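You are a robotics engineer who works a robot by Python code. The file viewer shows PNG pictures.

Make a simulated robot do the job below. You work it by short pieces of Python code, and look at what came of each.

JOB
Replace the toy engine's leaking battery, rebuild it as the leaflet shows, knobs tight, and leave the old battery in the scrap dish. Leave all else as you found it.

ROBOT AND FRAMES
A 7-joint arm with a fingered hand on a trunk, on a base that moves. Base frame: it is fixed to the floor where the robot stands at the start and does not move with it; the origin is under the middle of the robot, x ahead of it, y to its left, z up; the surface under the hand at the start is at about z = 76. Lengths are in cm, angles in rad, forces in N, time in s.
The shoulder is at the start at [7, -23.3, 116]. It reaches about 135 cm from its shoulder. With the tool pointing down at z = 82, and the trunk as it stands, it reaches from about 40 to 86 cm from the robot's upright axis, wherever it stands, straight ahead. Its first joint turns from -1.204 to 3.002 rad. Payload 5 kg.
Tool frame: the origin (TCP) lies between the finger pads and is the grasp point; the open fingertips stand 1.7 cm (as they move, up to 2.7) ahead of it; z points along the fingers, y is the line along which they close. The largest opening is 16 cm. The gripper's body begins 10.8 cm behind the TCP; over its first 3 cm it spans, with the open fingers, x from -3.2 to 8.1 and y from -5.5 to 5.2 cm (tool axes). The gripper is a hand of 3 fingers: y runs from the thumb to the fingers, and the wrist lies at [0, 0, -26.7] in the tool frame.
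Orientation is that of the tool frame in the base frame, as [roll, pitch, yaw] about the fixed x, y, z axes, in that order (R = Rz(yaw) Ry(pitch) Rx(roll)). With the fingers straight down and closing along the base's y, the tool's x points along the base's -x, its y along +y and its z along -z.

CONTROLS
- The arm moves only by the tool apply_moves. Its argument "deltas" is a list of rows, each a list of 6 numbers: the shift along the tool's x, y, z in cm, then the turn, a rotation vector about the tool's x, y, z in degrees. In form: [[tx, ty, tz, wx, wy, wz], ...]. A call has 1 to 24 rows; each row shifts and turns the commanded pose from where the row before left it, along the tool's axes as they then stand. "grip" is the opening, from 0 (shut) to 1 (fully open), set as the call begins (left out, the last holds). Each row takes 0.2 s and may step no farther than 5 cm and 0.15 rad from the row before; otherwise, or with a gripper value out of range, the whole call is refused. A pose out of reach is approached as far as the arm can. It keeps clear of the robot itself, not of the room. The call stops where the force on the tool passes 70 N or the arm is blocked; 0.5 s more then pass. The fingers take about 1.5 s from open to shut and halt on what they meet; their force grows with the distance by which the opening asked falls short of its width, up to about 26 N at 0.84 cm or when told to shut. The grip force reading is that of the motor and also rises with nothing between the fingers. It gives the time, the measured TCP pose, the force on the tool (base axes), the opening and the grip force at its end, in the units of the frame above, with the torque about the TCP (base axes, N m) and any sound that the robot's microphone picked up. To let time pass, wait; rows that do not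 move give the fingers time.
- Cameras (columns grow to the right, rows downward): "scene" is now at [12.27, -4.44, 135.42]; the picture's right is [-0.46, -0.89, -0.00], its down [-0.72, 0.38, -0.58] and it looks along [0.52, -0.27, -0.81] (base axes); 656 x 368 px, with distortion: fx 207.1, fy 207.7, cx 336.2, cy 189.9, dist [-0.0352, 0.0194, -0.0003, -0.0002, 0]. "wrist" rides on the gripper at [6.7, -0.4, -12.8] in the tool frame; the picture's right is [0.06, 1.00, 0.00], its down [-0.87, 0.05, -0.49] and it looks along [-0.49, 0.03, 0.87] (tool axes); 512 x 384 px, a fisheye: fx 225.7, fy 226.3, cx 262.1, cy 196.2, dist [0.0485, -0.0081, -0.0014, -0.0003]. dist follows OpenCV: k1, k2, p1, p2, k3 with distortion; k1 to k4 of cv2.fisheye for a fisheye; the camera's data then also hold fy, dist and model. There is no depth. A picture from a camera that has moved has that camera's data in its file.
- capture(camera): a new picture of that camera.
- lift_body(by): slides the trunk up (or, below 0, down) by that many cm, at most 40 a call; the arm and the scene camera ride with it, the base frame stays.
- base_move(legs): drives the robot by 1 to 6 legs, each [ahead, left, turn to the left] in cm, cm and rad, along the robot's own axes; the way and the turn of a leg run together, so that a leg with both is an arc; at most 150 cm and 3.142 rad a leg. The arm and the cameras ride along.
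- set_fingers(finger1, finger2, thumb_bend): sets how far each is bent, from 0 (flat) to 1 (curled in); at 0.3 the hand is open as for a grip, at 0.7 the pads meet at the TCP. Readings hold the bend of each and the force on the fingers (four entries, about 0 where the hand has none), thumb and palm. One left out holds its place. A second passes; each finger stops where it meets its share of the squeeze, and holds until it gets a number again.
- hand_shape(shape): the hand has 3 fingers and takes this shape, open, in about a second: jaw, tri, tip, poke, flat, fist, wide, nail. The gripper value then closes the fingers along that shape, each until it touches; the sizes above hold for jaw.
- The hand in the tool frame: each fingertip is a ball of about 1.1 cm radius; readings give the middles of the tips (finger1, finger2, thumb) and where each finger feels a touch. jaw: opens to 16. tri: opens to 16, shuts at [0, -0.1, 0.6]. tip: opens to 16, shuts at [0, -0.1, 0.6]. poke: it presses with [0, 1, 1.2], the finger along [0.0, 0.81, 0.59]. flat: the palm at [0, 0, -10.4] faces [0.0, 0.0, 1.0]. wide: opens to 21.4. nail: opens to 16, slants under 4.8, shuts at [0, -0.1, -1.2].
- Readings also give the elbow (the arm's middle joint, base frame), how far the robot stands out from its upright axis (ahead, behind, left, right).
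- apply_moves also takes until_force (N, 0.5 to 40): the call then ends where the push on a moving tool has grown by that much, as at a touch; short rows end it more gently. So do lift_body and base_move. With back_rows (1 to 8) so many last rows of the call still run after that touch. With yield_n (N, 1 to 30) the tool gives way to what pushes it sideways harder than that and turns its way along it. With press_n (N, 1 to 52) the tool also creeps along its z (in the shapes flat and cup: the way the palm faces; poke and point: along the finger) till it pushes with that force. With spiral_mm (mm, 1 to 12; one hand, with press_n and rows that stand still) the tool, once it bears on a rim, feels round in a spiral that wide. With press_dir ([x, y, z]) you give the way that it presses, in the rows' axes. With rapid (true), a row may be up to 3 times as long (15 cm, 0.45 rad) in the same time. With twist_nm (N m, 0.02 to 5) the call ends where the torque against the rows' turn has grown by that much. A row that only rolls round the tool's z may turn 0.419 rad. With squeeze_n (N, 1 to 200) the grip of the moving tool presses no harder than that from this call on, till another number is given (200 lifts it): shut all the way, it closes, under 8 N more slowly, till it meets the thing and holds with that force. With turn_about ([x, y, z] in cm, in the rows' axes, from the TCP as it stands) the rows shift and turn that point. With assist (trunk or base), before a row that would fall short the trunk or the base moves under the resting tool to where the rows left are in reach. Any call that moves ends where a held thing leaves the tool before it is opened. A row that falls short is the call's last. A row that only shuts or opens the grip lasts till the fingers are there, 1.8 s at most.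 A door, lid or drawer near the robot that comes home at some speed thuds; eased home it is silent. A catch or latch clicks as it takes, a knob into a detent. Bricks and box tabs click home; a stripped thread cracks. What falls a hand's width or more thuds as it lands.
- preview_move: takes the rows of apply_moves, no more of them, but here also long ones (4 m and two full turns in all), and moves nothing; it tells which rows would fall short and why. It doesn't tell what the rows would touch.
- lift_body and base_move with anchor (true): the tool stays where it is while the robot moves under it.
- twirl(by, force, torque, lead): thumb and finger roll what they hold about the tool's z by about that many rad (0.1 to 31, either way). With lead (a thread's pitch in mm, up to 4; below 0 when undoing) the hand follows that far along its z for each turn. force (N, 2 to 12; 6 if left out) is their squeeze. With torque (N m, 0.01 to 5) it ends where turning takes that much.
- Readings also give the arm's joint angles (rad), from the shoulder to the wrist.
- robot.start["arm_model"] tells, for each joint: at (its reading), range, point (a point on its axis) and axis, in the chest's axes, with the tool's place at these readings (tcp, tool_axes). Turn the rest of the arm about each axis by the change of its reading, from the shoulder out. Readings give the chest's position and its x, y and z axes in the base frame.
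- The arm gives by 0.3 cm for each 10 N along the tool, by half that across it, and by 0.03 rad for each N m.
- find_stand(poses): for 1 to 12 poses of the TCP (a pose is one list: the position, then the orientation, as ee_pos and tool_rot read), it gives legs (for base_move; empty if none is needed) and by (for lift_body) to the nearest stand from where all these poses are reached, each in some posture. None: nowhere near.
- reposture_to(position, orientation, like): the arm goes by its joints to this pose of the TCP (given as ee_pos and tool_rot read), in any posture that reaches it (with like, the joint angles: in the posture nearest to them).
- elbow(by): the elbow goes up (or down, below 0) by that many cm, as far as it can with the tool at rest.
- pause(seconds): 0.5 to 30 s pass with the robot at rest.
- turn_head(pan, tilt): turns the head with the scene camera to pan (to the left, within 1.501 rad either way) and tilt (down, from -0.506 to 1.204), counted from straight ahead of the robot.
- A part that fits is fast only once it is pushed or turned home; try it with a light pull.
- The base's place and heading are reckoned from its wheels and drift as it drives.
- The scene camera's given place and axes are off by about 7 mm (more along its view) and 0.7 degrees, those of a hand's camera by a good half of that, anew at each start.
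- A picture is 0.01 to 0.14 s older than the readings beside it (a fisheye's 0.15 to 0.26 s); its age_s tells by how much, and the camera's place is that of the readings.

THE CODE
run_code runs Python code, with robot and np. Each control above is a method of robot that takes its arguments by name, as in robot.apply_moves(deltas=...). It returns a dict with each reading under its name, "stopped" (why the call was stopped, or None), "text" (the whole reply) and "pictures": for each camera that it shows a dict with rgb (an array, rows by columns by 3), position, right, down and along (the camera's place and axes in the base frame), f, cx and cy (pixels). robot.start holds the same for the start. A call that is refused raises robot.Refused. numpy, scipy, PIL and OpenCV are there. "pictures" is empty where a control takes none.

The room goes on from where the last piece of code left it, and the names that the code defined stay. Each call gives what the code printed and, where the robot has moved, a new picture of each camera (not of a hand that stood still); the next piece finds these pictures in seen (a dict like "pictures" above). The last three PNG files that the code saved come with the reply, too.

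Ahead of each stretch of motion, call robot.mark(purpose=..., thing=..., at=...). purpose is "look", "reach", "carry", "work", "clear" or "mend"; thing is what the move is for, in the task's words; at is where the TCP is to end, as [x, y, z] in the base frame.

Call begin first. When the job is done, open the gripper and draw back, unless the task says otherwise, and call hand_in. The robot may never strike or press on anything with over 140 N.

Request:
begin()

```text
The code runs in /workdir/runs/start0.
t: 0.0
ee_pos: [59.17, -75.72, 99.25]
tool_rot: [3.141, -0.001, 3.141]
ft_force: [-0.6, 1.2, 0.4]
wrist_torque: [-0.02, 0.03, 0.0]
finger_gap: 15.98
grip_force: 0.1
shape: jaw
bend: [0.3, 0.3, 0.3]
finger forces: [0.0, 0.0, 0.1, 0.0, 0.0, 0.1]
fingertips: [[1.43, 9.01, 0.76], [-1.48, 9.02, 0.66], [0.1, -9.13, 0.44]]
joint angles: [-0.188, 2.108, -0.002, 1.686, -1.286, 0.492, 0.241]
elbow: [16.23, -71.63, 143.46]
trunk travel left (down, up): [-55.0, 39.0]
robot x, y, heading: [-0.1, 0.15, -0.001]
stands out: [64.1, 28.0, 28.0, 86.4]
chest position: [0.35, -0.69, 115.85]
chest axes: [[1.0, 0.0, -0.0026], [0.0, 1.0, 0.0062], [0.0026, -0.0062, 1.0]]
head pan, tilt: [-0.48, 0.942]
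at 0 s; pictures: scene, wrist
```

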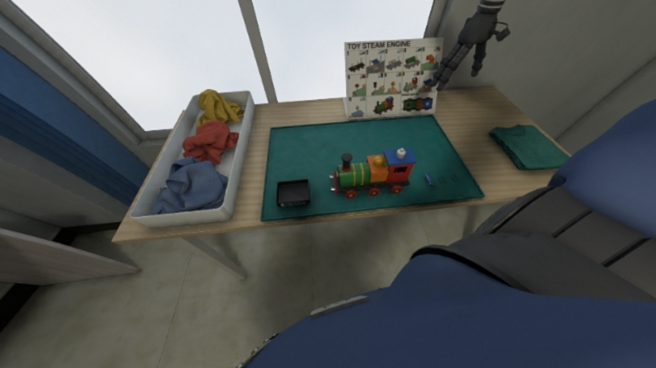

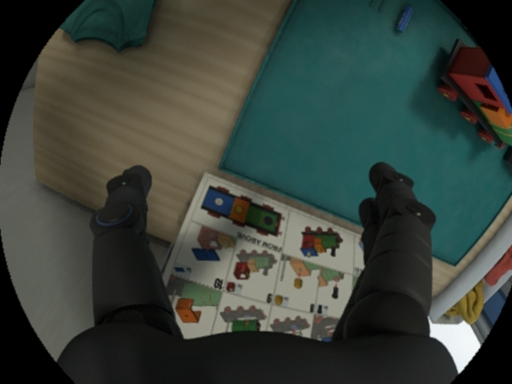

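```python
import json, os
from PIL import Image
s = robot.start
for k,v in s.items():
    if k=='pictures':
        for c,p in v.items():
            print(c, {kk:(vv if kk!='rgb' else vv.shape) for kk,vv in p.items()})
    else:
        print(k, ':', v)
print(os.listdir('.'))
def up(img, box=None, k=3, name='a.png'):
    im = Image.fromarray(img)
    if box: im = im.crop(box)
    im = im.resize((im.width*k, im.height*k), Image.LANCZOS)
    im.save(name)
sc = s['pictures']['scene']; wr = s['pictures']['wrist']
up(sc['rgb'], (330,25,470,135), 8, 'a.png')
up(sc['rgb'], (260,130,480,230), 6, 'b.png')
up(wr['rgb'], (150,160,380,350), 5, 'c.png')
```

```text
stopped : None
text : t: 0.0
ee_pos: [59.17, -75.72, 99.25]
tool_rot: [3.141, -0.001, 3.141]
ft_force: [-0.6, 1.2, 0.4]
wrist_torque: [-0.02, 0.03, 0.0]
finger_gap: 15.98
grip_force: 0.1
shape: jaw
bend: [0.3, 0.3, 0.3]
finger forces: [0.0, 0.0, 0.1, 0.0, 0.0, 0.1]
fingertips: [[1.43, 9.01, 0.76], [-1.48, 9.02, 0.66], [0.1, -9.13, 0.44]]
joint angles: [-0.188, 2.108, -0.002, 1.686, -1.286, 0.492, 0.241]
elbow: [16.23, -71.63, 143.46]
trunk travel left (down, up): [-55.0, 39.0]
robot x, y, heading: [-0.1, 0.15, -0.001]
stands out: [64.1, 28.0, 28.0, 86.4]
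chest position: [0.35, -0.69, 115.85]
chest axes: [[1.0, 0.0, -0.0026], [0.0, 1.0, 0.0062], [0.0026, -0.0062, 1.0]]
head pan, tilt: [-0.48, 0.942]
t : 0.0
ee_pos : [59.17, -75.72, 99.25]
tool_rot : [3.141, -0.001, 3.141]
ft_force : [-0.6, 1.2, 0.4]
wrist_torque : [-0.02, 0.03, 0.0]
finger_gap : 15.98
grip_force : 0.1
shape : jaw
bend : [0.3, 0.3, 0.3]
finger forces : [0.0, 0.0, 0.1, 0.0, 0.0, 0.1]
fingertips : [[1.43, 9.01, 0.76], [-1.48, 9.02, 0.66], [0.1, -9.13, 0.44]]
joint angles : [-0.188, 2.108, -0.002, 1.686, -1.286, 0.492, 0.241]
elbow : [16.23, -71.63, 143.46]
trunk travel left (down, up) : [-55.0, 39.0]
robot x, y, heading : [-0.1, 0.15, -0.001]
stands out : [64.1, 28.0, 28.0, 86.4]
chest position : [0.35, -0.69, 115.85]
chest axes : [[1.0, 0.0, -0.0026], [0.0, 1.0, 0.0062], [0.0026, -0.0062, 1.0]]
head pan, tilt : [-0.48, 0.942]
scene {'position': array([ 12.27,  -4.44, 135.42]), 'right': array([-0.4618, -0.887 , -0.0043]), 'down': array([-0.7188,  0.3771, -0.5841]), 'along': array([ 0.5197, -0.2666, -0.8117]), 'f': 207.1, 'cx': 336.2, 'cy': 189.9, 'fy': 207.7, 'dist': array([-0.0352,  0.0194, -0.0003, -0.0002,  0.    ]), 'model': 'radial', 'age_s': 0.128, 'rgb': (368, 656, 3)}
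wrist {'position': array([ 52.43, -76.12, 111.97]), 'right': array([-6.160e-02,  9.981e-01,  4.000e-04]), 'down': array([0.87  , 0.0534, 0.4902]), 'along': array([ 0.4893,  0.0306, -0.8716]), 'f': 225.7, 'cx': 262.1, 'cy': 196.2, 'fy': 226.3, 'dist': array([ 0.0485, -0.0081, -0.0014, -0.0003]), 'model': 'fisheye', 'age_s': 0.229, 'rgb': (384, 512, 3)}
arm_model : {'at': [-0.18902, 2.10836, -0.00227, 1.68634, -1.28613, 0.49201, 0.24051], 'range': [[-1.15192, 2.96706], [-0.40143, 2.56563], [-2.56563, 2.56563], [0.03491, 2.51327], [-1.46608, 1.46608], [-2.00713, 2.00713], [-3.00197, 3.00197]], 'point': [[6.69, -13.8, 0.16], [6.69, -22.6, 0.21], [8.29, -37.02, 8.78], [15.72, -70.67, 28.07], [57.43, -69.79, 19.51], [58.52, -74.21, 11.26], [58.55, -74.28, 5.76]], 'axis': [[0.0, -1.0, 0.0062], [-0.9827, 0.0012, 0.1853], [0.0948, -0.8558, 0.5085], [0.1614, 0.5173, 0.8405], [0.2075, -0.8504, 0.4835], [0.9713, 0.2378, 0.0013], [0.0042, -0.0119, -0.9999]], 'slides': [False, False, False, False, False, False, False], 'tcp': [58.64, -74.53, -15.41], 'tool_axes': [[-1.0, 0.0004, -0.0042], [0.0004, 0.9999, -0.0119], [0.0042, -0.0119, -0.9999]]}
['now.json', '.link', '.new', '.mark', '.shown', 'printed.txt', 'pics']
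at 0 s; pictures: a.png, b.png, c.png
```

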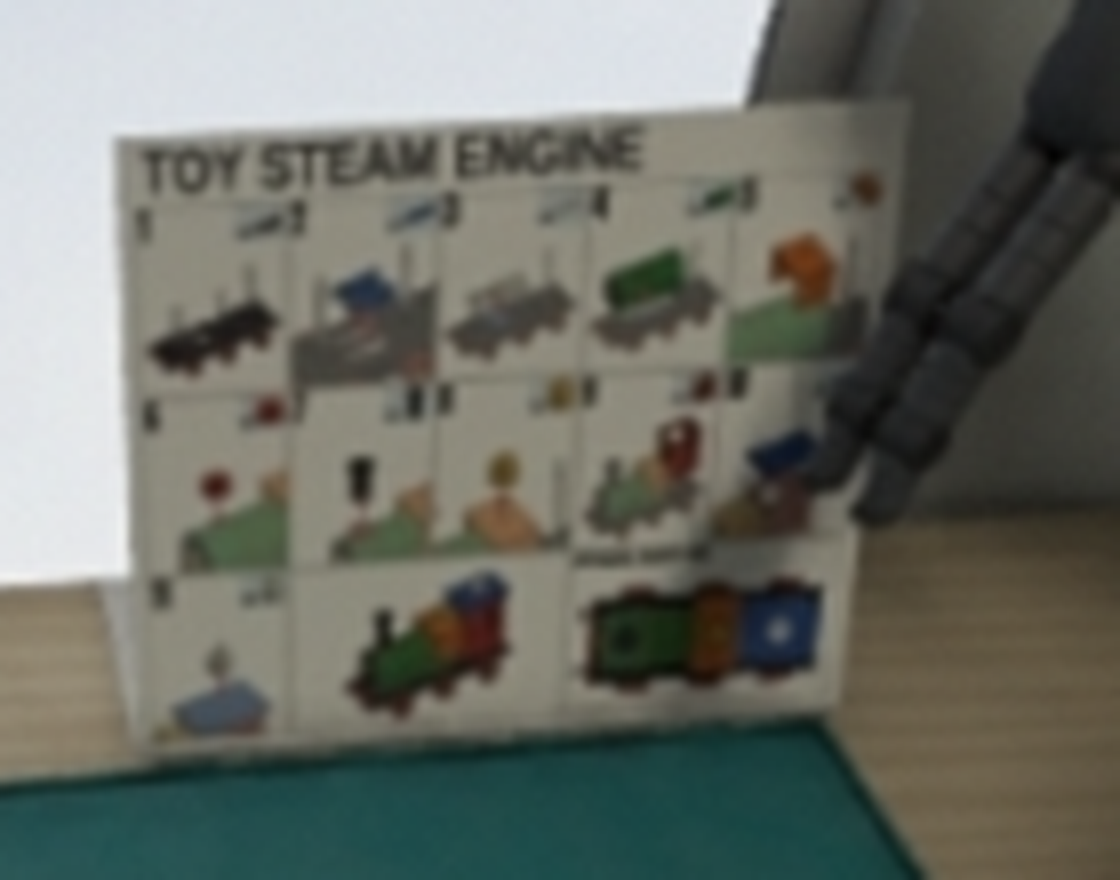

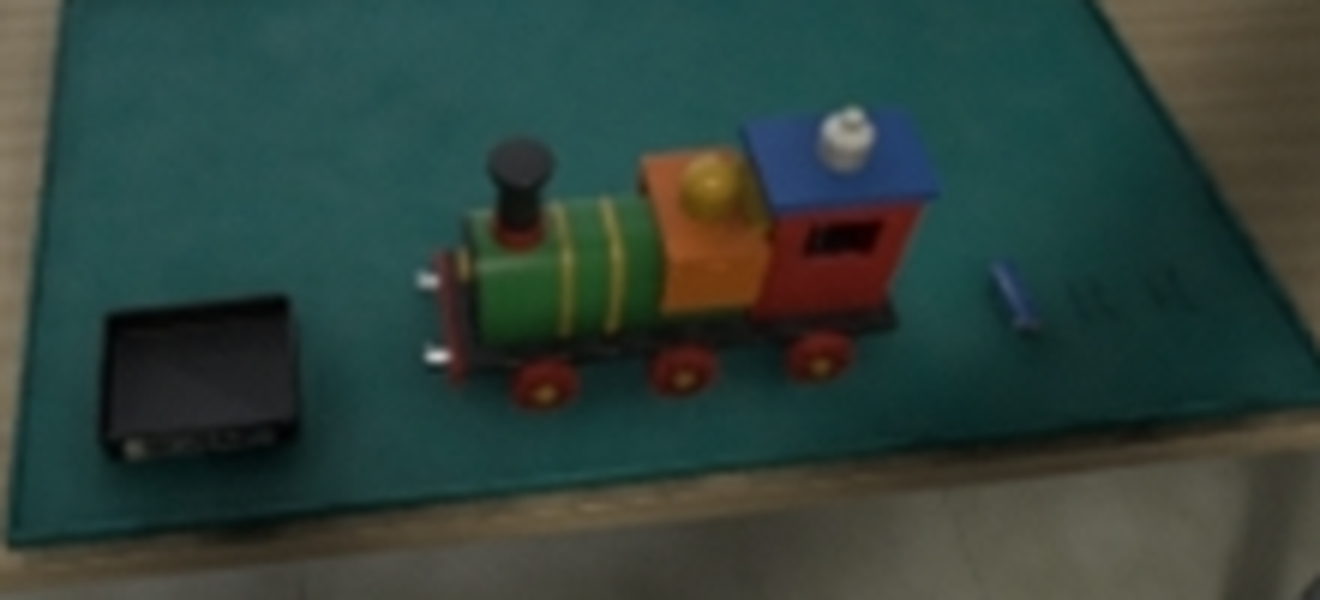

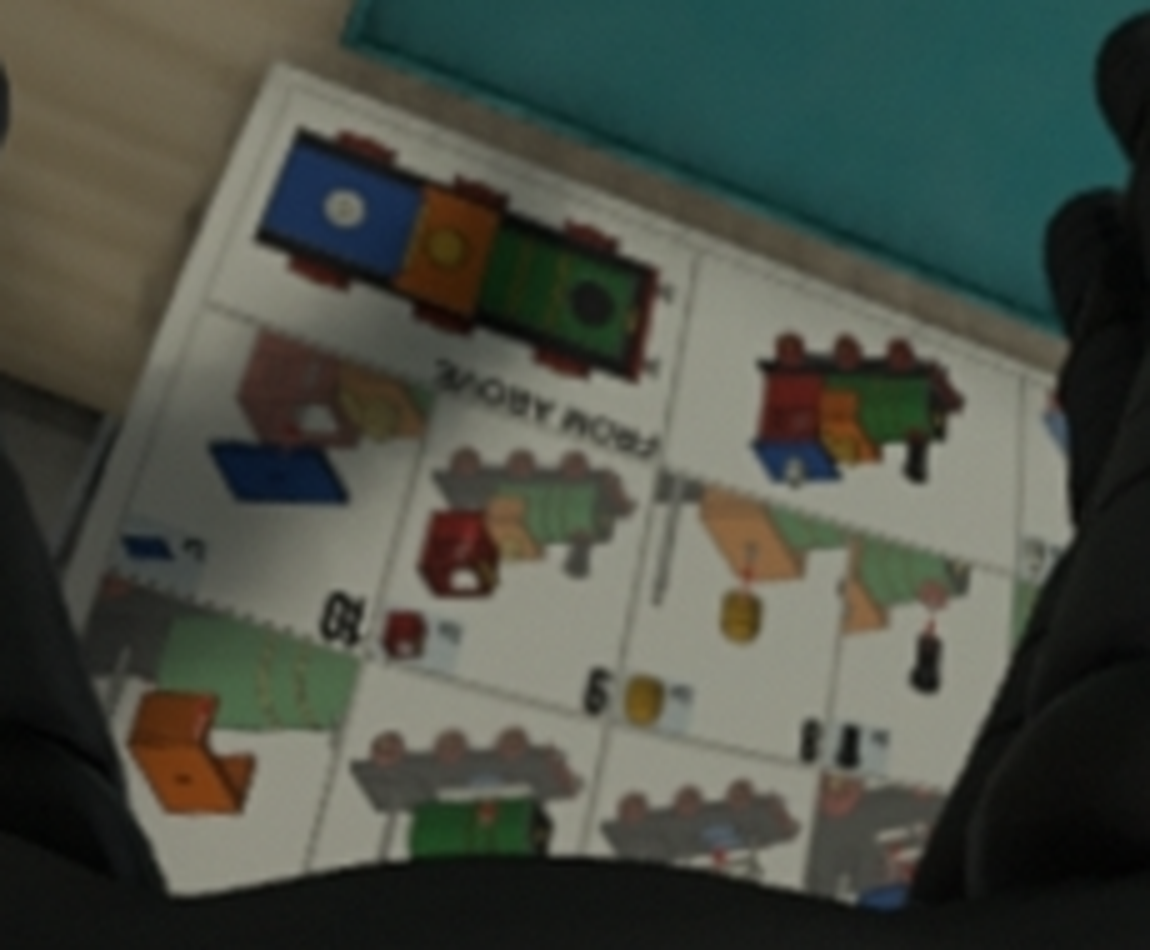

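```python
import time, cv2
from scipy.spatial.transform import Rotation as Rot
def KD(p):
    K = np.array([[p['f'],0,p['cx']],[0,p.get('fy',p['f']),p['cy']],[0,0,1.]])
    return K, np.array(p['dist'],float)
def Rc(p):
    return np.stack([p['right'],p['down'],p['along']],1)
def proj(p, X):
    X = np.asarray(X,float); sh = X.shape[:-1]
    Y = (X.reshape(-1,3)-p['position'])@Rc(p)
    K,D = KD(p)
    if p['model']=='fisheye':
        r = np.hypot(Y[:,0],Y[:,1]); th = np.arctan2(r,Y[:,2])
        td = th*(1+D[0]*th**2+D[1]*th**4+D[2]*th**6+D[3]*th**8)
        s = td/np.maximum(r,1e-9); x=Y[:,0]*s; y=Y[:,1]*s
    else:
        a=Y[:,0]/Y[:,2]; b=Y[:,1]/Y[:,2]; r2=a*a+b*b
        g=1+D[0]*r2+D[1]*r2**2+D[4]*r2**3
        x=a*g+2*D[2]*a*b+D[3]*(r2+2*a*a); y=b*g+D[2]*(r2+2*b*b)+2*D[3]*a*b
    return np.stack([K[0,0]*x+K[0,2],K[1,1]*y+K[1,2]],-1).reshape(sh+(2,))
def ray(p, uv):
    uv=np.asarray(uv,float).reshape(-1,2); K,D=KD(p)
    if p['model']=='fisheye':
        x=(uv[:,0]-K[0,2])/K[0,0]; y=(uv[:,1]-K[1,2])/K[1,1]; td=np.hypot(x,y); th=td.copy()
        for _ in range(20):
            th = td/(1+D[0]*th**2+D[1]*th**4+D[2]*th**6+D[3]*th**8)
        s=np.sin(th)/np.maximum(td,1e-9); d=np.stack([x*s,y*s,np.cos(th)],1)
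    else:
        n=cv2.undistortPoints(uv.reshape(-1,1,2),K,D).reshape(-1,2)
        d=np.c_[n,np.ones(len(n))]; d/=np.linalg.norm(d,axis=1,keepdims=True)
    return d@Rc(p).T
def hit(p, uv, z):
    d=ray(p,uv); t=(z-p['position'][2])/d[:,2]
    r=p['position']+d*t[:,None]
    return r[0] if len(r)==1 else r
def avg(cam, n=8):
    ps=[]
    for i in range(n):
        r=robot.capture(camera=cam); ps.append(r['pictures'][cam])
    p=dict(ps[-1]); p['rgb']=np.mean([q['rgb'].astype(np.float32) for q in ps],0)
    return p
np.set_printoptions(precision=2,suppress=True)
t0=time.time(); S0=avg('scene',12); W0=avg('wrist',12); print(time.time()-t0)
print(np.abs(S0['rgb']-sc['rgb']).mean())
for n,uv in dict(matFL=(261,221),matFR=(484,197),matBL=(270,127),matBR=(434,115),tabFL=(111,241),batt=(429,179),dish=(293,193),wheel1=(350.5,197),wheel3=(396.5,192.5),leafL=(348,119),leafR=(434,114)).items():
    print(n,hit(sc,uv,76.2))
def show(p, box=None, k=3, name='a.png', gain=1.0, gamma=1.0, rot=0):
    img=np.clip((np.asarray(p['rgb'],np.float32)*gain/255),0,1)**gamma*255
    im=Image.fromarray(img.astype(np.uint8))
    if box: im=im.crop(box)
    im=im.resize((int(im.width*k),int(im.height*k)),Image.BICUBIC)
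    if rot: im=im.rotate(rot,expand=True)
    im.save(name)
show(S0,(335,30,455,125),10,'a.png',1.4)
show(S0,(320,135,470,210),9,'b.png',1.6,0.8)
show(W0,(150,160,380,350),5,'c.png',1.8,0.9,180)
```

```text
12.114972114562988
0.6346096
matFL [50.52  3.07 76.2 ]
matFR [ 23.66 -67.92  76.2 ]
matBL [ 95.34 -13.46  76.2 ]
matBR [ 67.56 -85.94  76.2 ]
tabFL [65.03 45.57 76.2 ]
batt [ 38.69 -56.38  76.2 ]
dish [56.02 -9.91 76.2 ]
wheel1 [ 45.24 -26.86  76.2 ]
wheel3 [ 39.4  -42.05  76.2 ]
leafL [ 83.85 -47.66  76.2 ]
leafR [ 68.17 -86.52  76.2 ]
at 0 s; pictures: a.png, b.png, c.png
```

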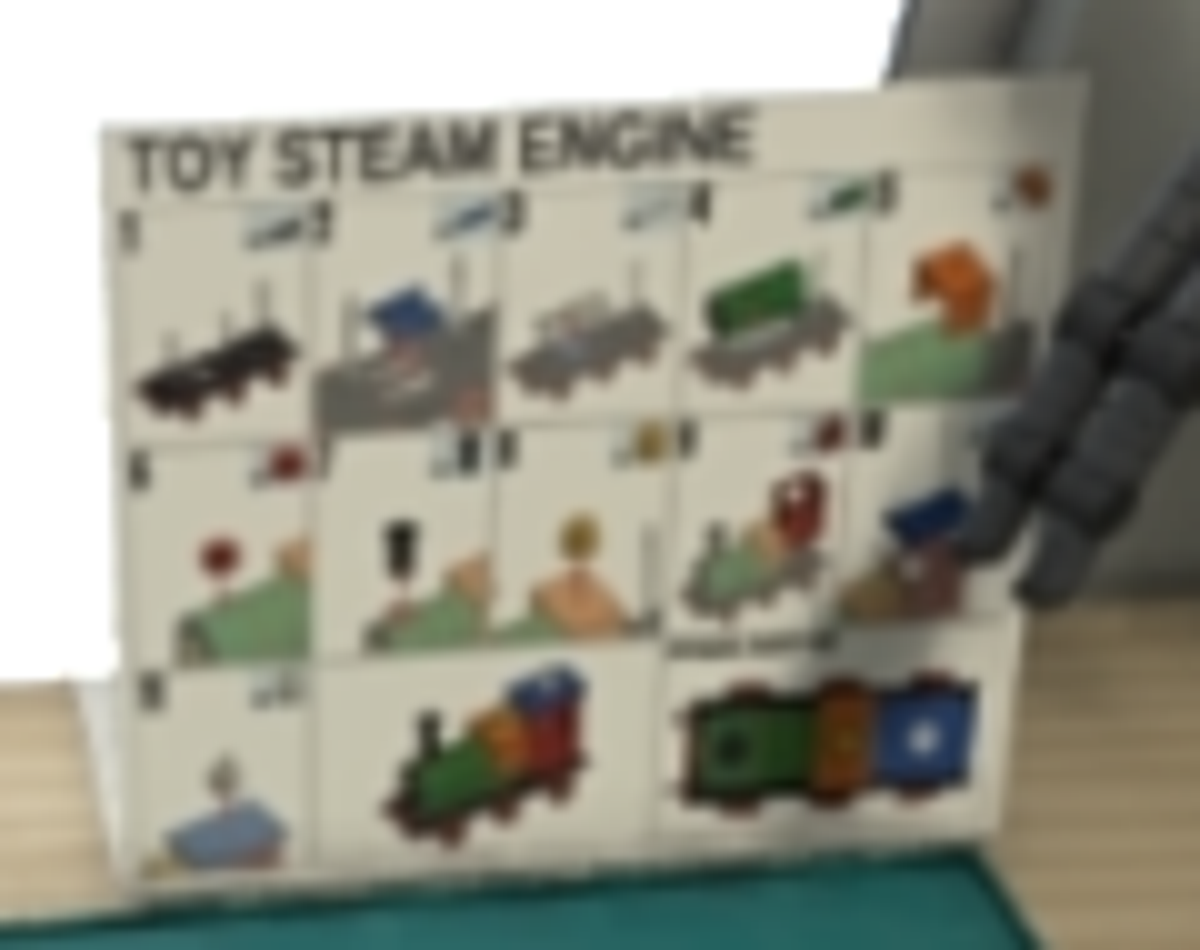

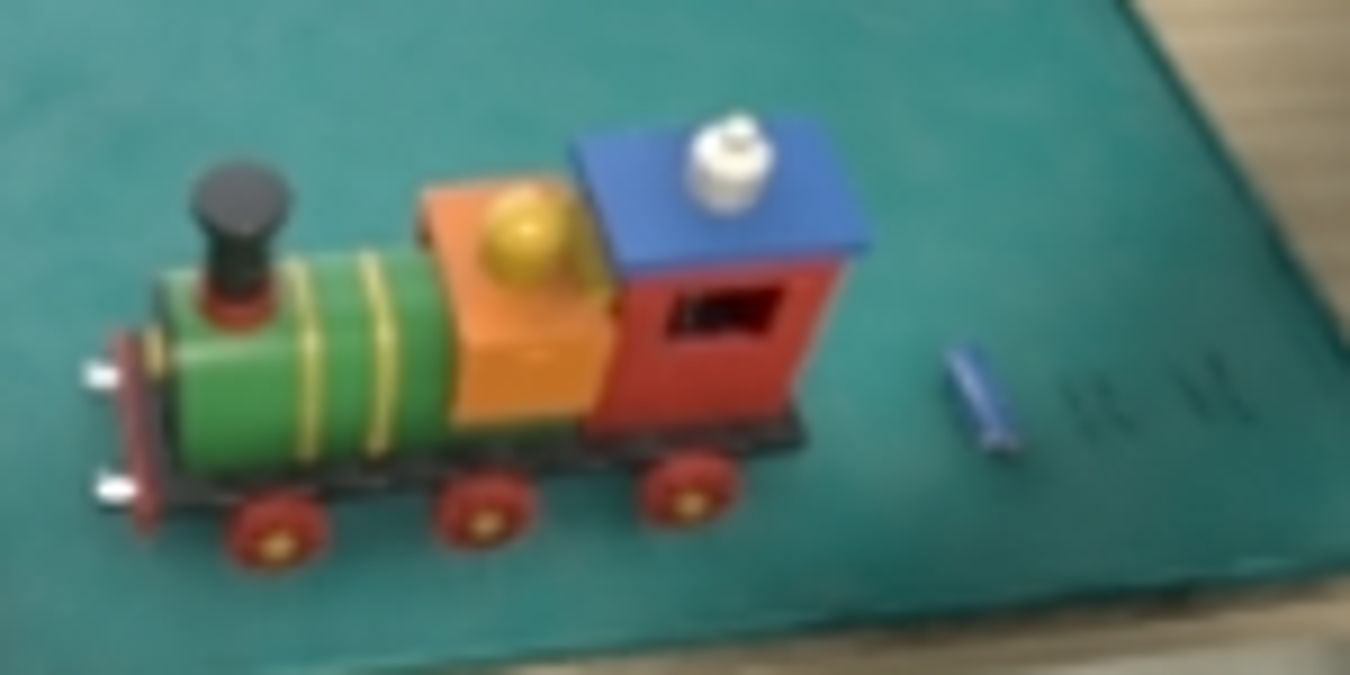

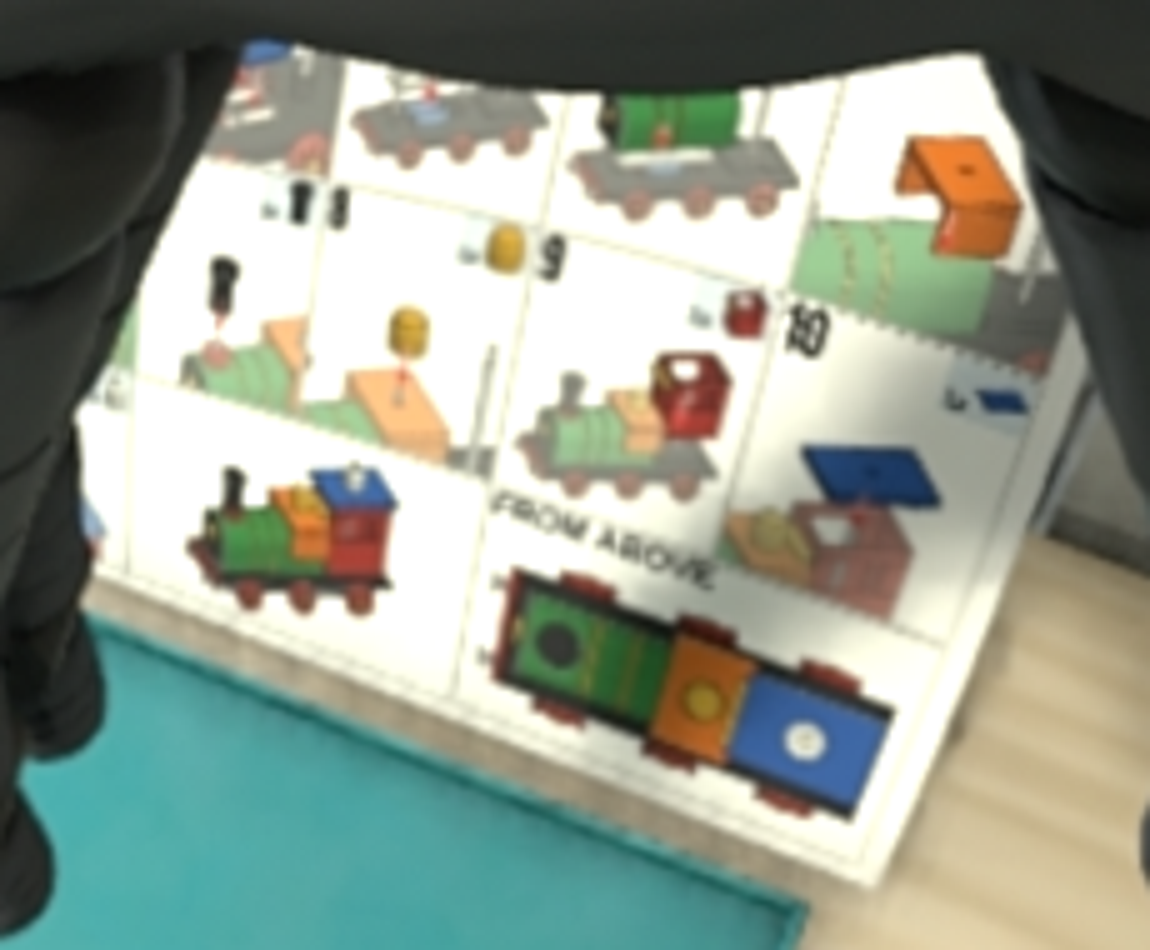

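```python
show(W0,(350,0,440,60),12,'a.png',2.2,0.8)
show(W0,(420,20,512,190),6,'b.png',2.2,0.8)
# table frame
a=hit(sc,(261,221),76.2); b=hit(sc,(484,197),76.2); print(np.arctan2(*(a-b)[[1,0]]))
a=hit(sc,(270,127),76.2); b=hit(sc,(434,115),76.2); print(np.arctan2(*(a-b)[[1,0]]))
def ortho(p, c, ang, w, h, z, ppc=10, name='c.png', gain=1.5, gamma=0.85, grid=5):
    # image right = direction ang ; up = ang+90deg
    ex=np.array([np.cos(ang),np.sin(ang),0]); ey=np.array([-np.sin(ang),np.cos(ang),0])
    u=(np.arange(int(w*ppc))-w*ppc/2)/ppc; v=-(np.arange(int(h*ppc))-h*ppc/2)/ppc
    X=np.array([c[0],c[1],z])+u[None,:,None]*ex+v[:,None,None]*ey
    m=proj(p,X).astype(np.float32)
    img=cv2.remap(np.asarray(p['rgb'],np.float32),m[...,0],m[...,1],cv2.INTER_CUBIC)
    img=(np.clip(img*gain/255,0,1)**gamma*255).astype(np.uint8).copy()
    if grid:
        for g in np.arange(-int(w/2/grid)*grid,w/2,grid):
            x=int(round((g+w/2)*ppc)); o=img.copy(); cv2.line(o,(x,0),(x,img.shape[0]),(255,255,255),1); img=cv2.addWeighted(o,0.3,img,0.7,0); cv2.putText(img,'%g'%g,(x+2,12),0,0.4,(255,255,0),1)
        for g in np.arange(-int(h/2/grid)*grid,h/2,grid):
            y=int(round((h/2-g)*ppc)); o=img.copy(); cv2.line(o,(0,y),(img.shape[1],y),(255,255,255),1); img=cv2.addWeighted(o,0.3,img,0.7,0); cv2.putText(img,'%g'%g,(2,y-2),0,0.4,(255,255,0),1)
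    if name: Image.fromarray(img).save(name)
    return img
ortho(S0,(58,-42),1.21-np.pi,100,70,76.2,12);
```

```text
1.2090449854008767
1.2048641396811517
at 0 s; pictures: a.png, b.png, c.png
```

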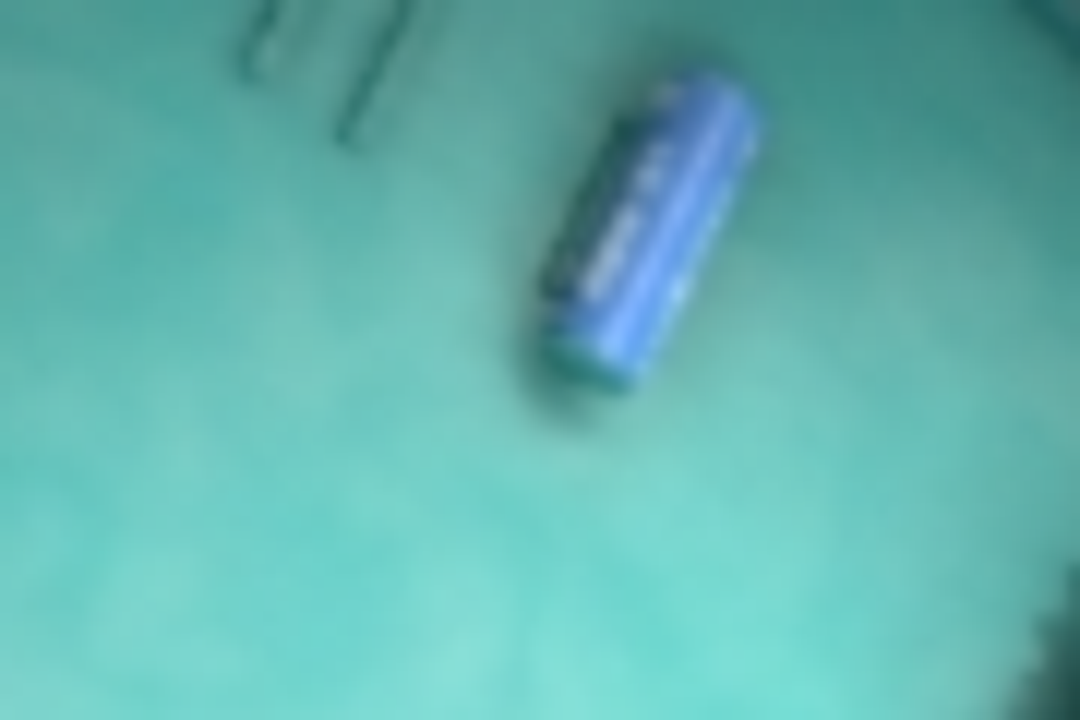

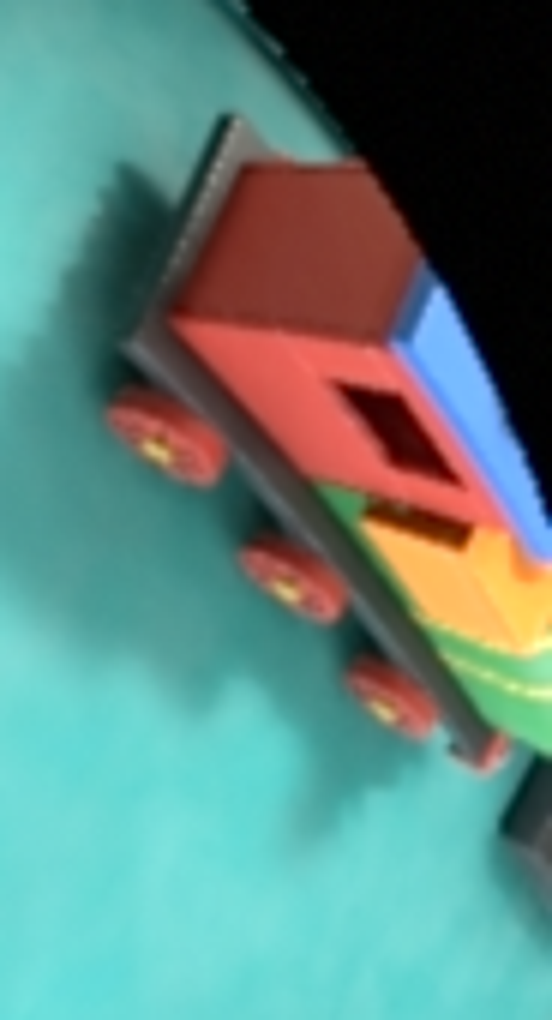

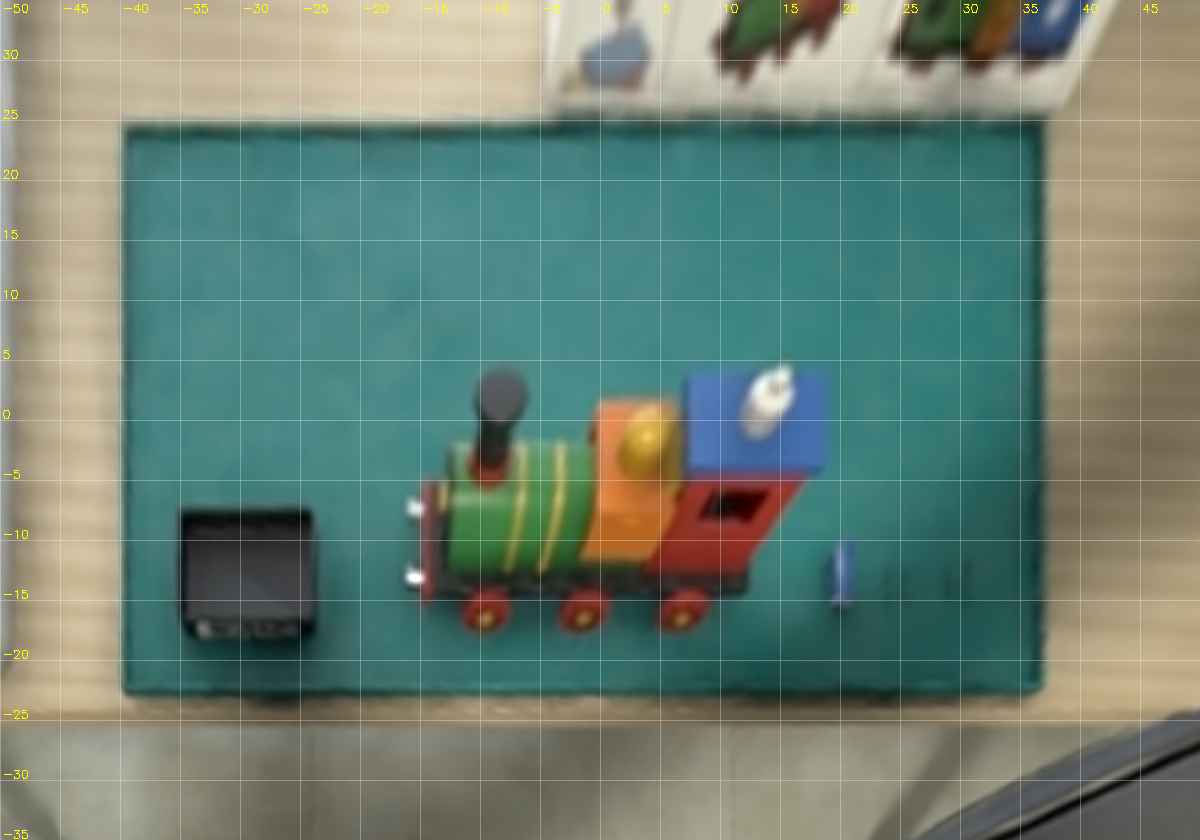

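```python
ANG=1.207-np.pi; O=np.array([58,-42,0.])
RT=Rot.from_euler('z',ANG).as_matrix()
def T(u,v=None,z=None):
    x=np.array([u,v,z],float) if v is not None else np.asarray(u,float)
    return O+x@RT.T
def iT(X): return (np.asarray(X,float)-O)@RT
def tri(obs):
    A=np.zeros((3,3)); b=np.zeros(3)
    for p,uv in obs:
        d=ray(p,uv)[0]; M=np.eye(3)-np.outer(d,d); A+=M; b+=M@p['position']
    X=np.linalg.solve(A,b)
    return X,[np.round(proj(p,X)-uv,1) for p,uv in obs]
def px(box,k,x,y): return (box[0]+(x+0.5)/k-0.5, box[1]+(y+0.5)/k-0.5)
def hitv(p,uv,v,ax=1):
    o=iT(p['position']); d=ray(p,uv)[0]@RT; return o+d*(v-o[ax])/d[ax]
bs=(320,135,470,210); bw=(420,20,512,190)
for n,a,b in [('roof near rear',(868,243),(428,270)),('roof far rear',(820,118),(397,345)),('chassis near rear',(806,436),(238,118)),('cab near rear bottom',(790,420),(245,168))]:
    X,e=tri([(S0,px(bs,9,*a)),(W0,px(bw,6,*b))]); print(n,iT(X),e)
X,e=tri([(S0,px(bs,9,980,395)),(W0,px((350,0),12,660,225))]); print('batt',iT(X),e)
for n,a in dict(whistle=(738,125),dome=(535,215),chim=(242,195),ring=(238,310)).items():
    print(n,hitv(S0,px(bs,9,*a),-13))
print('leaf TL',hitv(S0,px((335,30),10,103,128),-4,0),'TR',hitv(S0,px((335,30),10,1085,75),38,0))
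print('leaf BL',iT(hit(S0,px((335,30),10,128,895),76.2)),'BR',iT(hit(S0,px((335,30),10,1000,848),76.2)), iT(hit(W0,(380-872/5,350-885/5),76.2)))
print('hand',iT(s['ee_pos']))
def Rdown(yaw_t):  # tool x heading in table frame
    return Rot.from_euler('xyz',[np.pi,0,yaw_t+ANG]).as_matrix()
def rel(p0,R0,p1,R1):
    return list(R0.T@(p1-p0))+list(np.degrees(Rot.from_matrix(R0.T@R1).as_rotvec()))
p0=np.array(s['ee_pos']); R0=Rot.from_euler('xyz',s['tool_rot']).as_matrix()
for yw in (0,np.pi-1e-3):
    pts=[T(7,-13,103),T(7,-13,90),T(7,-13,103),T(15,2,78),T(-10,-13,100),T(-10,-13,80),T(-10,5,78),T(-30,-12,80),T(20,-13,77)]
    rows=[];pp,RR=p0,R0
    for q in pts:
        rows.append([float(x) for x in rel(pp,RR,q,Rdown(yw))]); pp,RR=q,Rdown(yw)
    print(yw, robot.preview_move(deltas=rows)['text'])
```

```text
roof near rear [ 10.  -13.1  88.2] [array([-4.4, -2.9]), array([ -2.9, -11.7])]
roof far rear [10.3 -9.2 89.5] [array([-1. , -0.7]), array([-0.8, -2.9])]
chassis near rear [  9.91 -16.5   80.35] [array([-1.2, -0.6]), array([-0.7, -2.5])]
cab near rear bottom [  9.31 -15.53  80.45] [array([-1.9, -1.1]), array([-1.2, -4.3])]
batt [ 19.04 -13.46  77.57] [array([-0.9, -0.4]), array([-0.7, -1.9])]
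whistle [  5.52 -13.    92.89]
dome [ -0.76 -13.    89.45]
chim [-10.94 -13.    91.61]
ring [-10.88 -13.    85.95]
leaf TL [ -4.    41.32 102.39] TR [ 38.    40.92 102.78]
leaf BL [-4.22 26.17 76.2 ] BR [38.14 25.04 76.2 ] [36.5 25.1 76.2]
hand [31.1  13.09 99.25]
0 would fall short: row 8 (row 8: joint 1, 2 at its end (1 is at the shoulder); short by 3.4 cm and 0.0 rad; another posture of the arm reaches the last pose; with assist the robot looks for a place from which the rows are in reach)
fingertips at the last pose, as now bent (base frame): [[29.7, -54.2, 76.4], [30.8, -51.4, 76.4], [47.2, -59.3, 76.6]]
3.1405926535897932 would fall short: row 5, 6, 7, 8, 9 (row 5: joint 7 at its end (1 is at the shoulder); short by 16.7 cm and 0.0 rad; another posture of the arm reaches the last pose; with assist the robot looks for a place from which the rows are in reach)
fingertips at the last pose, as now bent (base frame): [[47.6, -57.9, 76.4], [46.5, -60.7, 76.5], [30.0, -52.8, 76.6]]
at 0 s; pictures: scene, wrist
```

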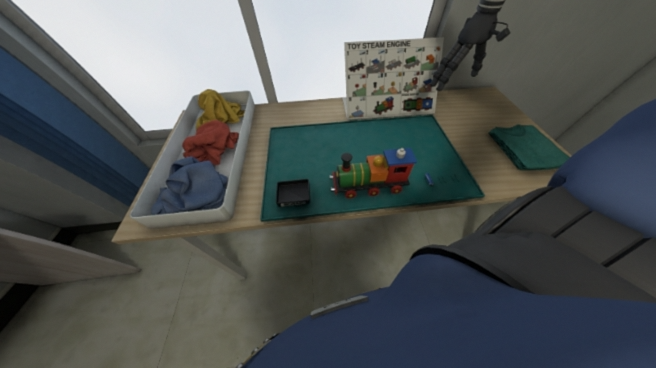

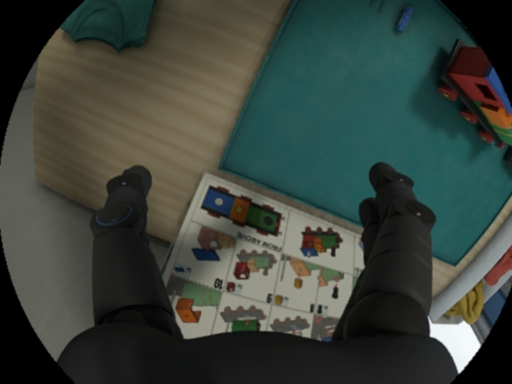

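```python
from scipy.interpolate import CubicSpline, PchipInterpolator
L=dict(s); LOG=[]
def pose(r=None):
    r=r or L
    return np.array(r['ee_pos'],float), Rot.from_euler('xyz',r['tool_rot']).as_matrix()
def yawof(R):
    x=RT.T@R[:,0]; return np.arctan2(x[1],x[0])
def rep(r,tag=''):
    global L
    L=r; LOG.append((tag,{k:v for k,v in r.items() if k!='pictures'}))
    p,R=pose(r)
    print(tag,'t',r['t'],'uvz',iT(p),'yaw %.3f'%yawof(R),'tilt',np.round(RT.T@R[:,2],3)[:2].tolist(),'F',np.round(np.array(r['ft_force'])@RT,1),'tq',r['wrist_torque'],'gap',r['finger_gap'],'gf',r['grip_force'],'stop',r['stopped'])
    known=('t:','ee_pos','tool_rot','ft_force','wrist_torque','finger_gap','grip_force','shape','bend','joint angles','elbow','trunk travel','robot x','stands out','chest','head pan')
    for l in r['text'].split('\n'):
        if not l.startswith(known): print('   ',l)
    return r
def plan(pts,yaw=None,vmax=4.0,wmax=0.135,rspan=(0,1),R1=None,nmin=2,start=None,ramp=0.3,rad=3.0):
    # pts: table-frame corner points; corners are rounded; returns rows
    p0,R0=start or pose()
    P=[iT(p0)]+[np.array(q,float) for q in pts]
    D=[P[0]]
    for i in range(1,len(P)):
        if i<len(P)-1:
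            a=P[i-1]-P[i]; b=P[i+1]-P[i]
            rr=rad[i-1] if hasattr(rad,'__len__') else rad
            la=np.linalg.norm(a); lb=np.linalg.norm(b)
            A=P[i]+a/max(la,1e-9)*min(rr,la*(1 if i==1 else .5)); B=P[i]+b/max(lb,1e-9)*min(rr,lb*(1 if i==len(P)-2 else .5))
            for t in np.linspace(0,1,20): D.append((1-t)**2*A+2*t*(1-t)*P[i]+t*t*B)
        else: D.append(P[i])
    D=np.array(D); sl=np.r_[0,np.cumsum(np.linalg.norm(np.diff(D,axis=0),axis=1)+1e-9)]
    if R1 is None: R1=R0 if yaw is None else Rdown(yaw)
    rv=Rot.from_matrix(R0.T@R1).as_rotvec()
    for n in range(nmin,200):
        tt=(np.arange(n)+0.5)/n; w=np.minimum(1,np.minimum(tt,1-tt)/ramp+0.12); f=np.r_[0,np.cumsum(w)]/w.sum()
        g=np.clip((f-rspan[0])/(rspan[1]-rspan[0]),0,1)
        if np.diff(f).max()*sl[-1]<=vmax and np.diff(g).max()*np.linalg.norm(rv)<=wmax: break
    Q=np.stack([np.interp(f*sl[-1],sl,D[:,k]) for k in range(3)],1)
    rows=[];pp,RR=p0,R0
    for q,gg in zip(Q[1:],g[1:]):
        Rn=R0@Rot.from_rotvec(rv*gg).as_matrix(); pn=T(q)
        rows.append([round(float(x),4) for x in rel(pp,RR,pn,Rn)]); pp,RR=pn,Rn
    return rows
def go(pts,yaw=None,tag='',vmax=4.0,rspan=(0,1),R1=None,nmin=2,rad=3.0,start=None,tail=0,**kw):
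    rows=plan(pts,yaw,vmax=vmax,rspan=rspan,R1=R1,nmin=nmin,rad=rad,start=start)+[[0]*6]*tail
    while rows:
        r=rep(robot.apply_moves(deltas=rows[:24],**kw),tag); rows=rows[24:]
        if r['stopped']: break
    return r
def mark(purpose,thing,uvz): robot.mark(purpose=purpose,thing=thing,at=[round(float(x),1) for x in T(uvz)])
mark('reach','whistle knob on the toy engine',(5.5,-13,92))
rep(robot.hand_shape(shape='tip'),'tip')
go([(15,9,106)],yaw=-1.0,tag='way')
W1=avg('wrist',10); print(L['joint angles'],L['elbow'])
show(W1,None,2.5,'a.png',1.5,0.9,180)
```

```text
tip t 0.9 uvz [31.11 13.1  99.28] yaw -1.208 tilt [-0.001, -0.002] F [0.2 0.2 0.6] tq [0.0, -0.01, 0.02] gap 15.98 gf 0.0 stop None
    finger forces: [0.0, 0.0, 0.0, 0.1, 0.0, 0.1]
    fingertips: [[1.43, 9.01, 0.76], [-1.48, 9.02, 0.66], [0.1, -9.13, 0.44]]
way t 3.2 uvz [ 14.92   8.93 106.22] yaw -1.001 tilt [0.003, 0.003] F [ 0.3 -0.3  1. ] tq [-0.02, 0.04, 0.02] gap 15.99 gf 0.0 stop None
    finger forces: [0.1, 0.1, 0.0, 0.1, 0.0, 0.1]
    fingertips: [[1.58, 8.97, 0.6], [-1.48, 8.99, 0.6], [0.1, -9.13, 0.44]]
    joints allow a turn about the tool's z of: [2.618, -3.491]
[-0.206, 2.265, 0.161, 1.904, -1.225, 0.59, 0.368] [18.0, -66.08, 150.89]
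at 3 s; pictures: scene, wrist, a.png
```

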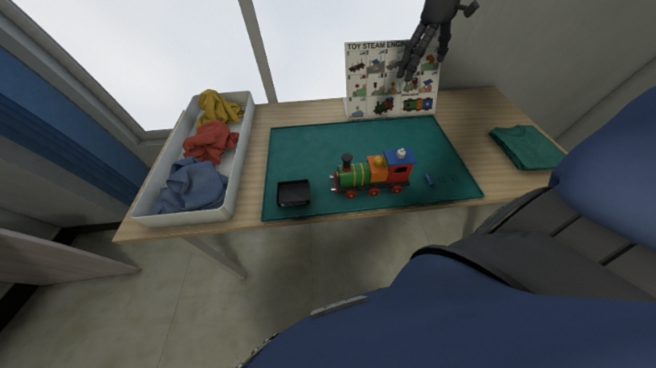

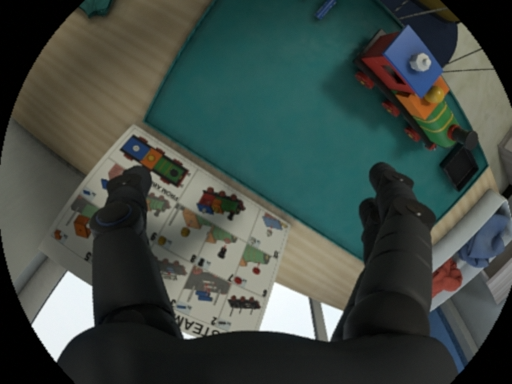

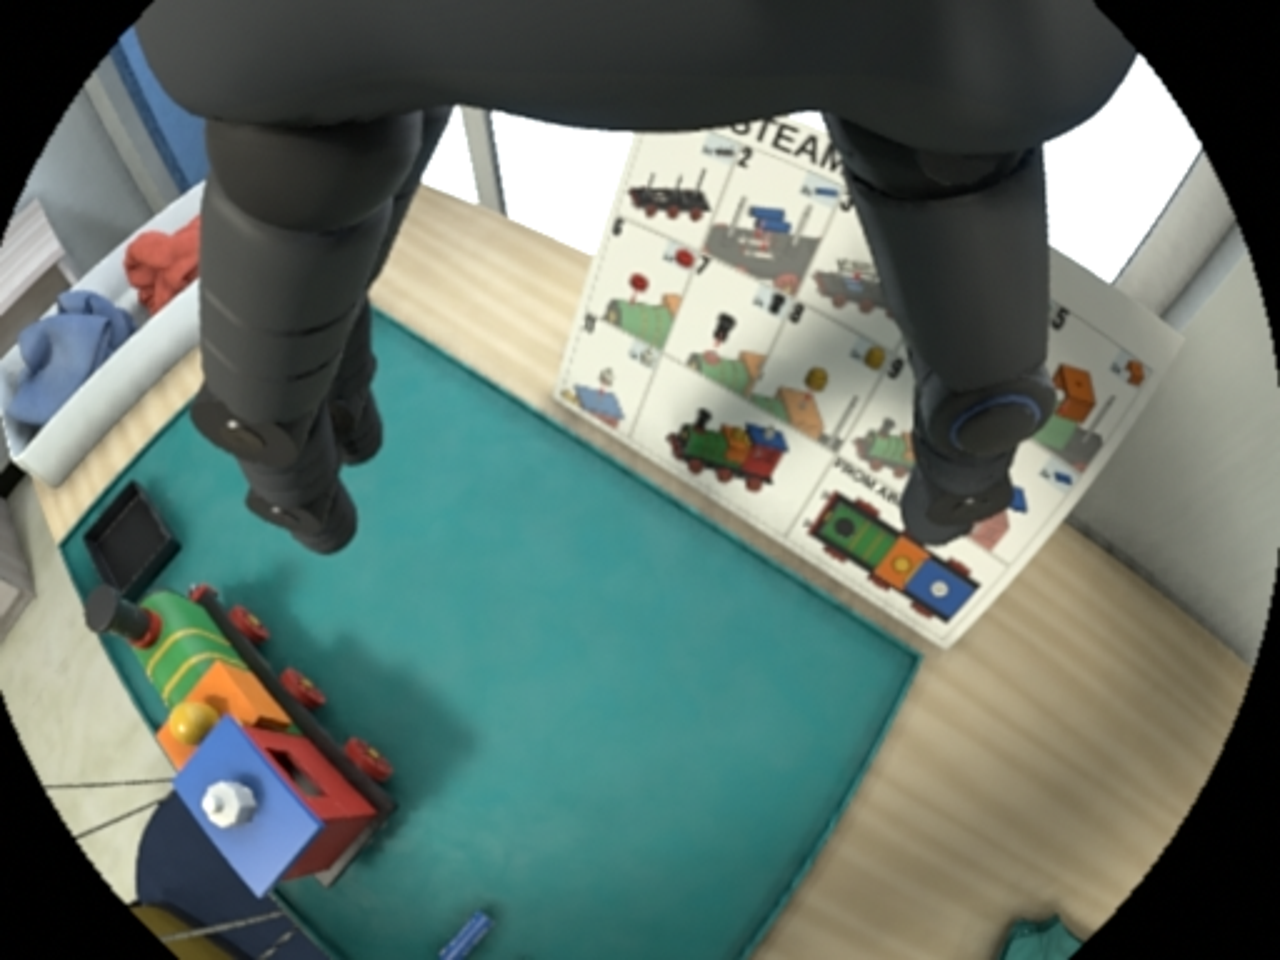

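```python
W1=avg('wrist',24)
def planeview(p,o,ex,ey,w,h,ppc,name,gain=1.5,gamma=1.0,sharp=0):
    u=(np.arange(int(w*ppc)))/ppc; v=(h*ppc-np.arange(int(h*ppc)))/ppc
    X=np.asarray(o)+u[None,:,None]*np.asarray(ex)+v[:,None,None]*np.asarray(ey)
    m=proj(p,T(X)).astype(np.float32)
    src=np.asarray(p['rgb'],np.float32)
    if sharp: src=src+sharp*(src-cv2.GaussianBlur(src,(0,0),1.0))
    img=cv2.remap(src,m[...,0],m[...,1],cv2.INTER_LANCZOS4)
    img=(np.clip(img*gain/255,0,1)**gamma*255).astype(np.uint8)
    if name: Image.fromarray(img).save(name)
    return img
ey=np.array([0,15.5,26.3]); ey/=np.linalg.norm(ey)
planeview(W1,np.array([-7,25,76.2]),[1,0,0],ey,46,32,30,'a.png',1.4,1,1.0)
planeview(W1,np.array([-6,25,76.2])+ey*17,[1,0,0],ey,25,12,56,'b.png',1.4,1,1.5)
show(W1,(300,0,490,190),6,'c.png',1.7,0.9)
```

```text
at 3 s; pictures: a.png, b.png, c.png
```

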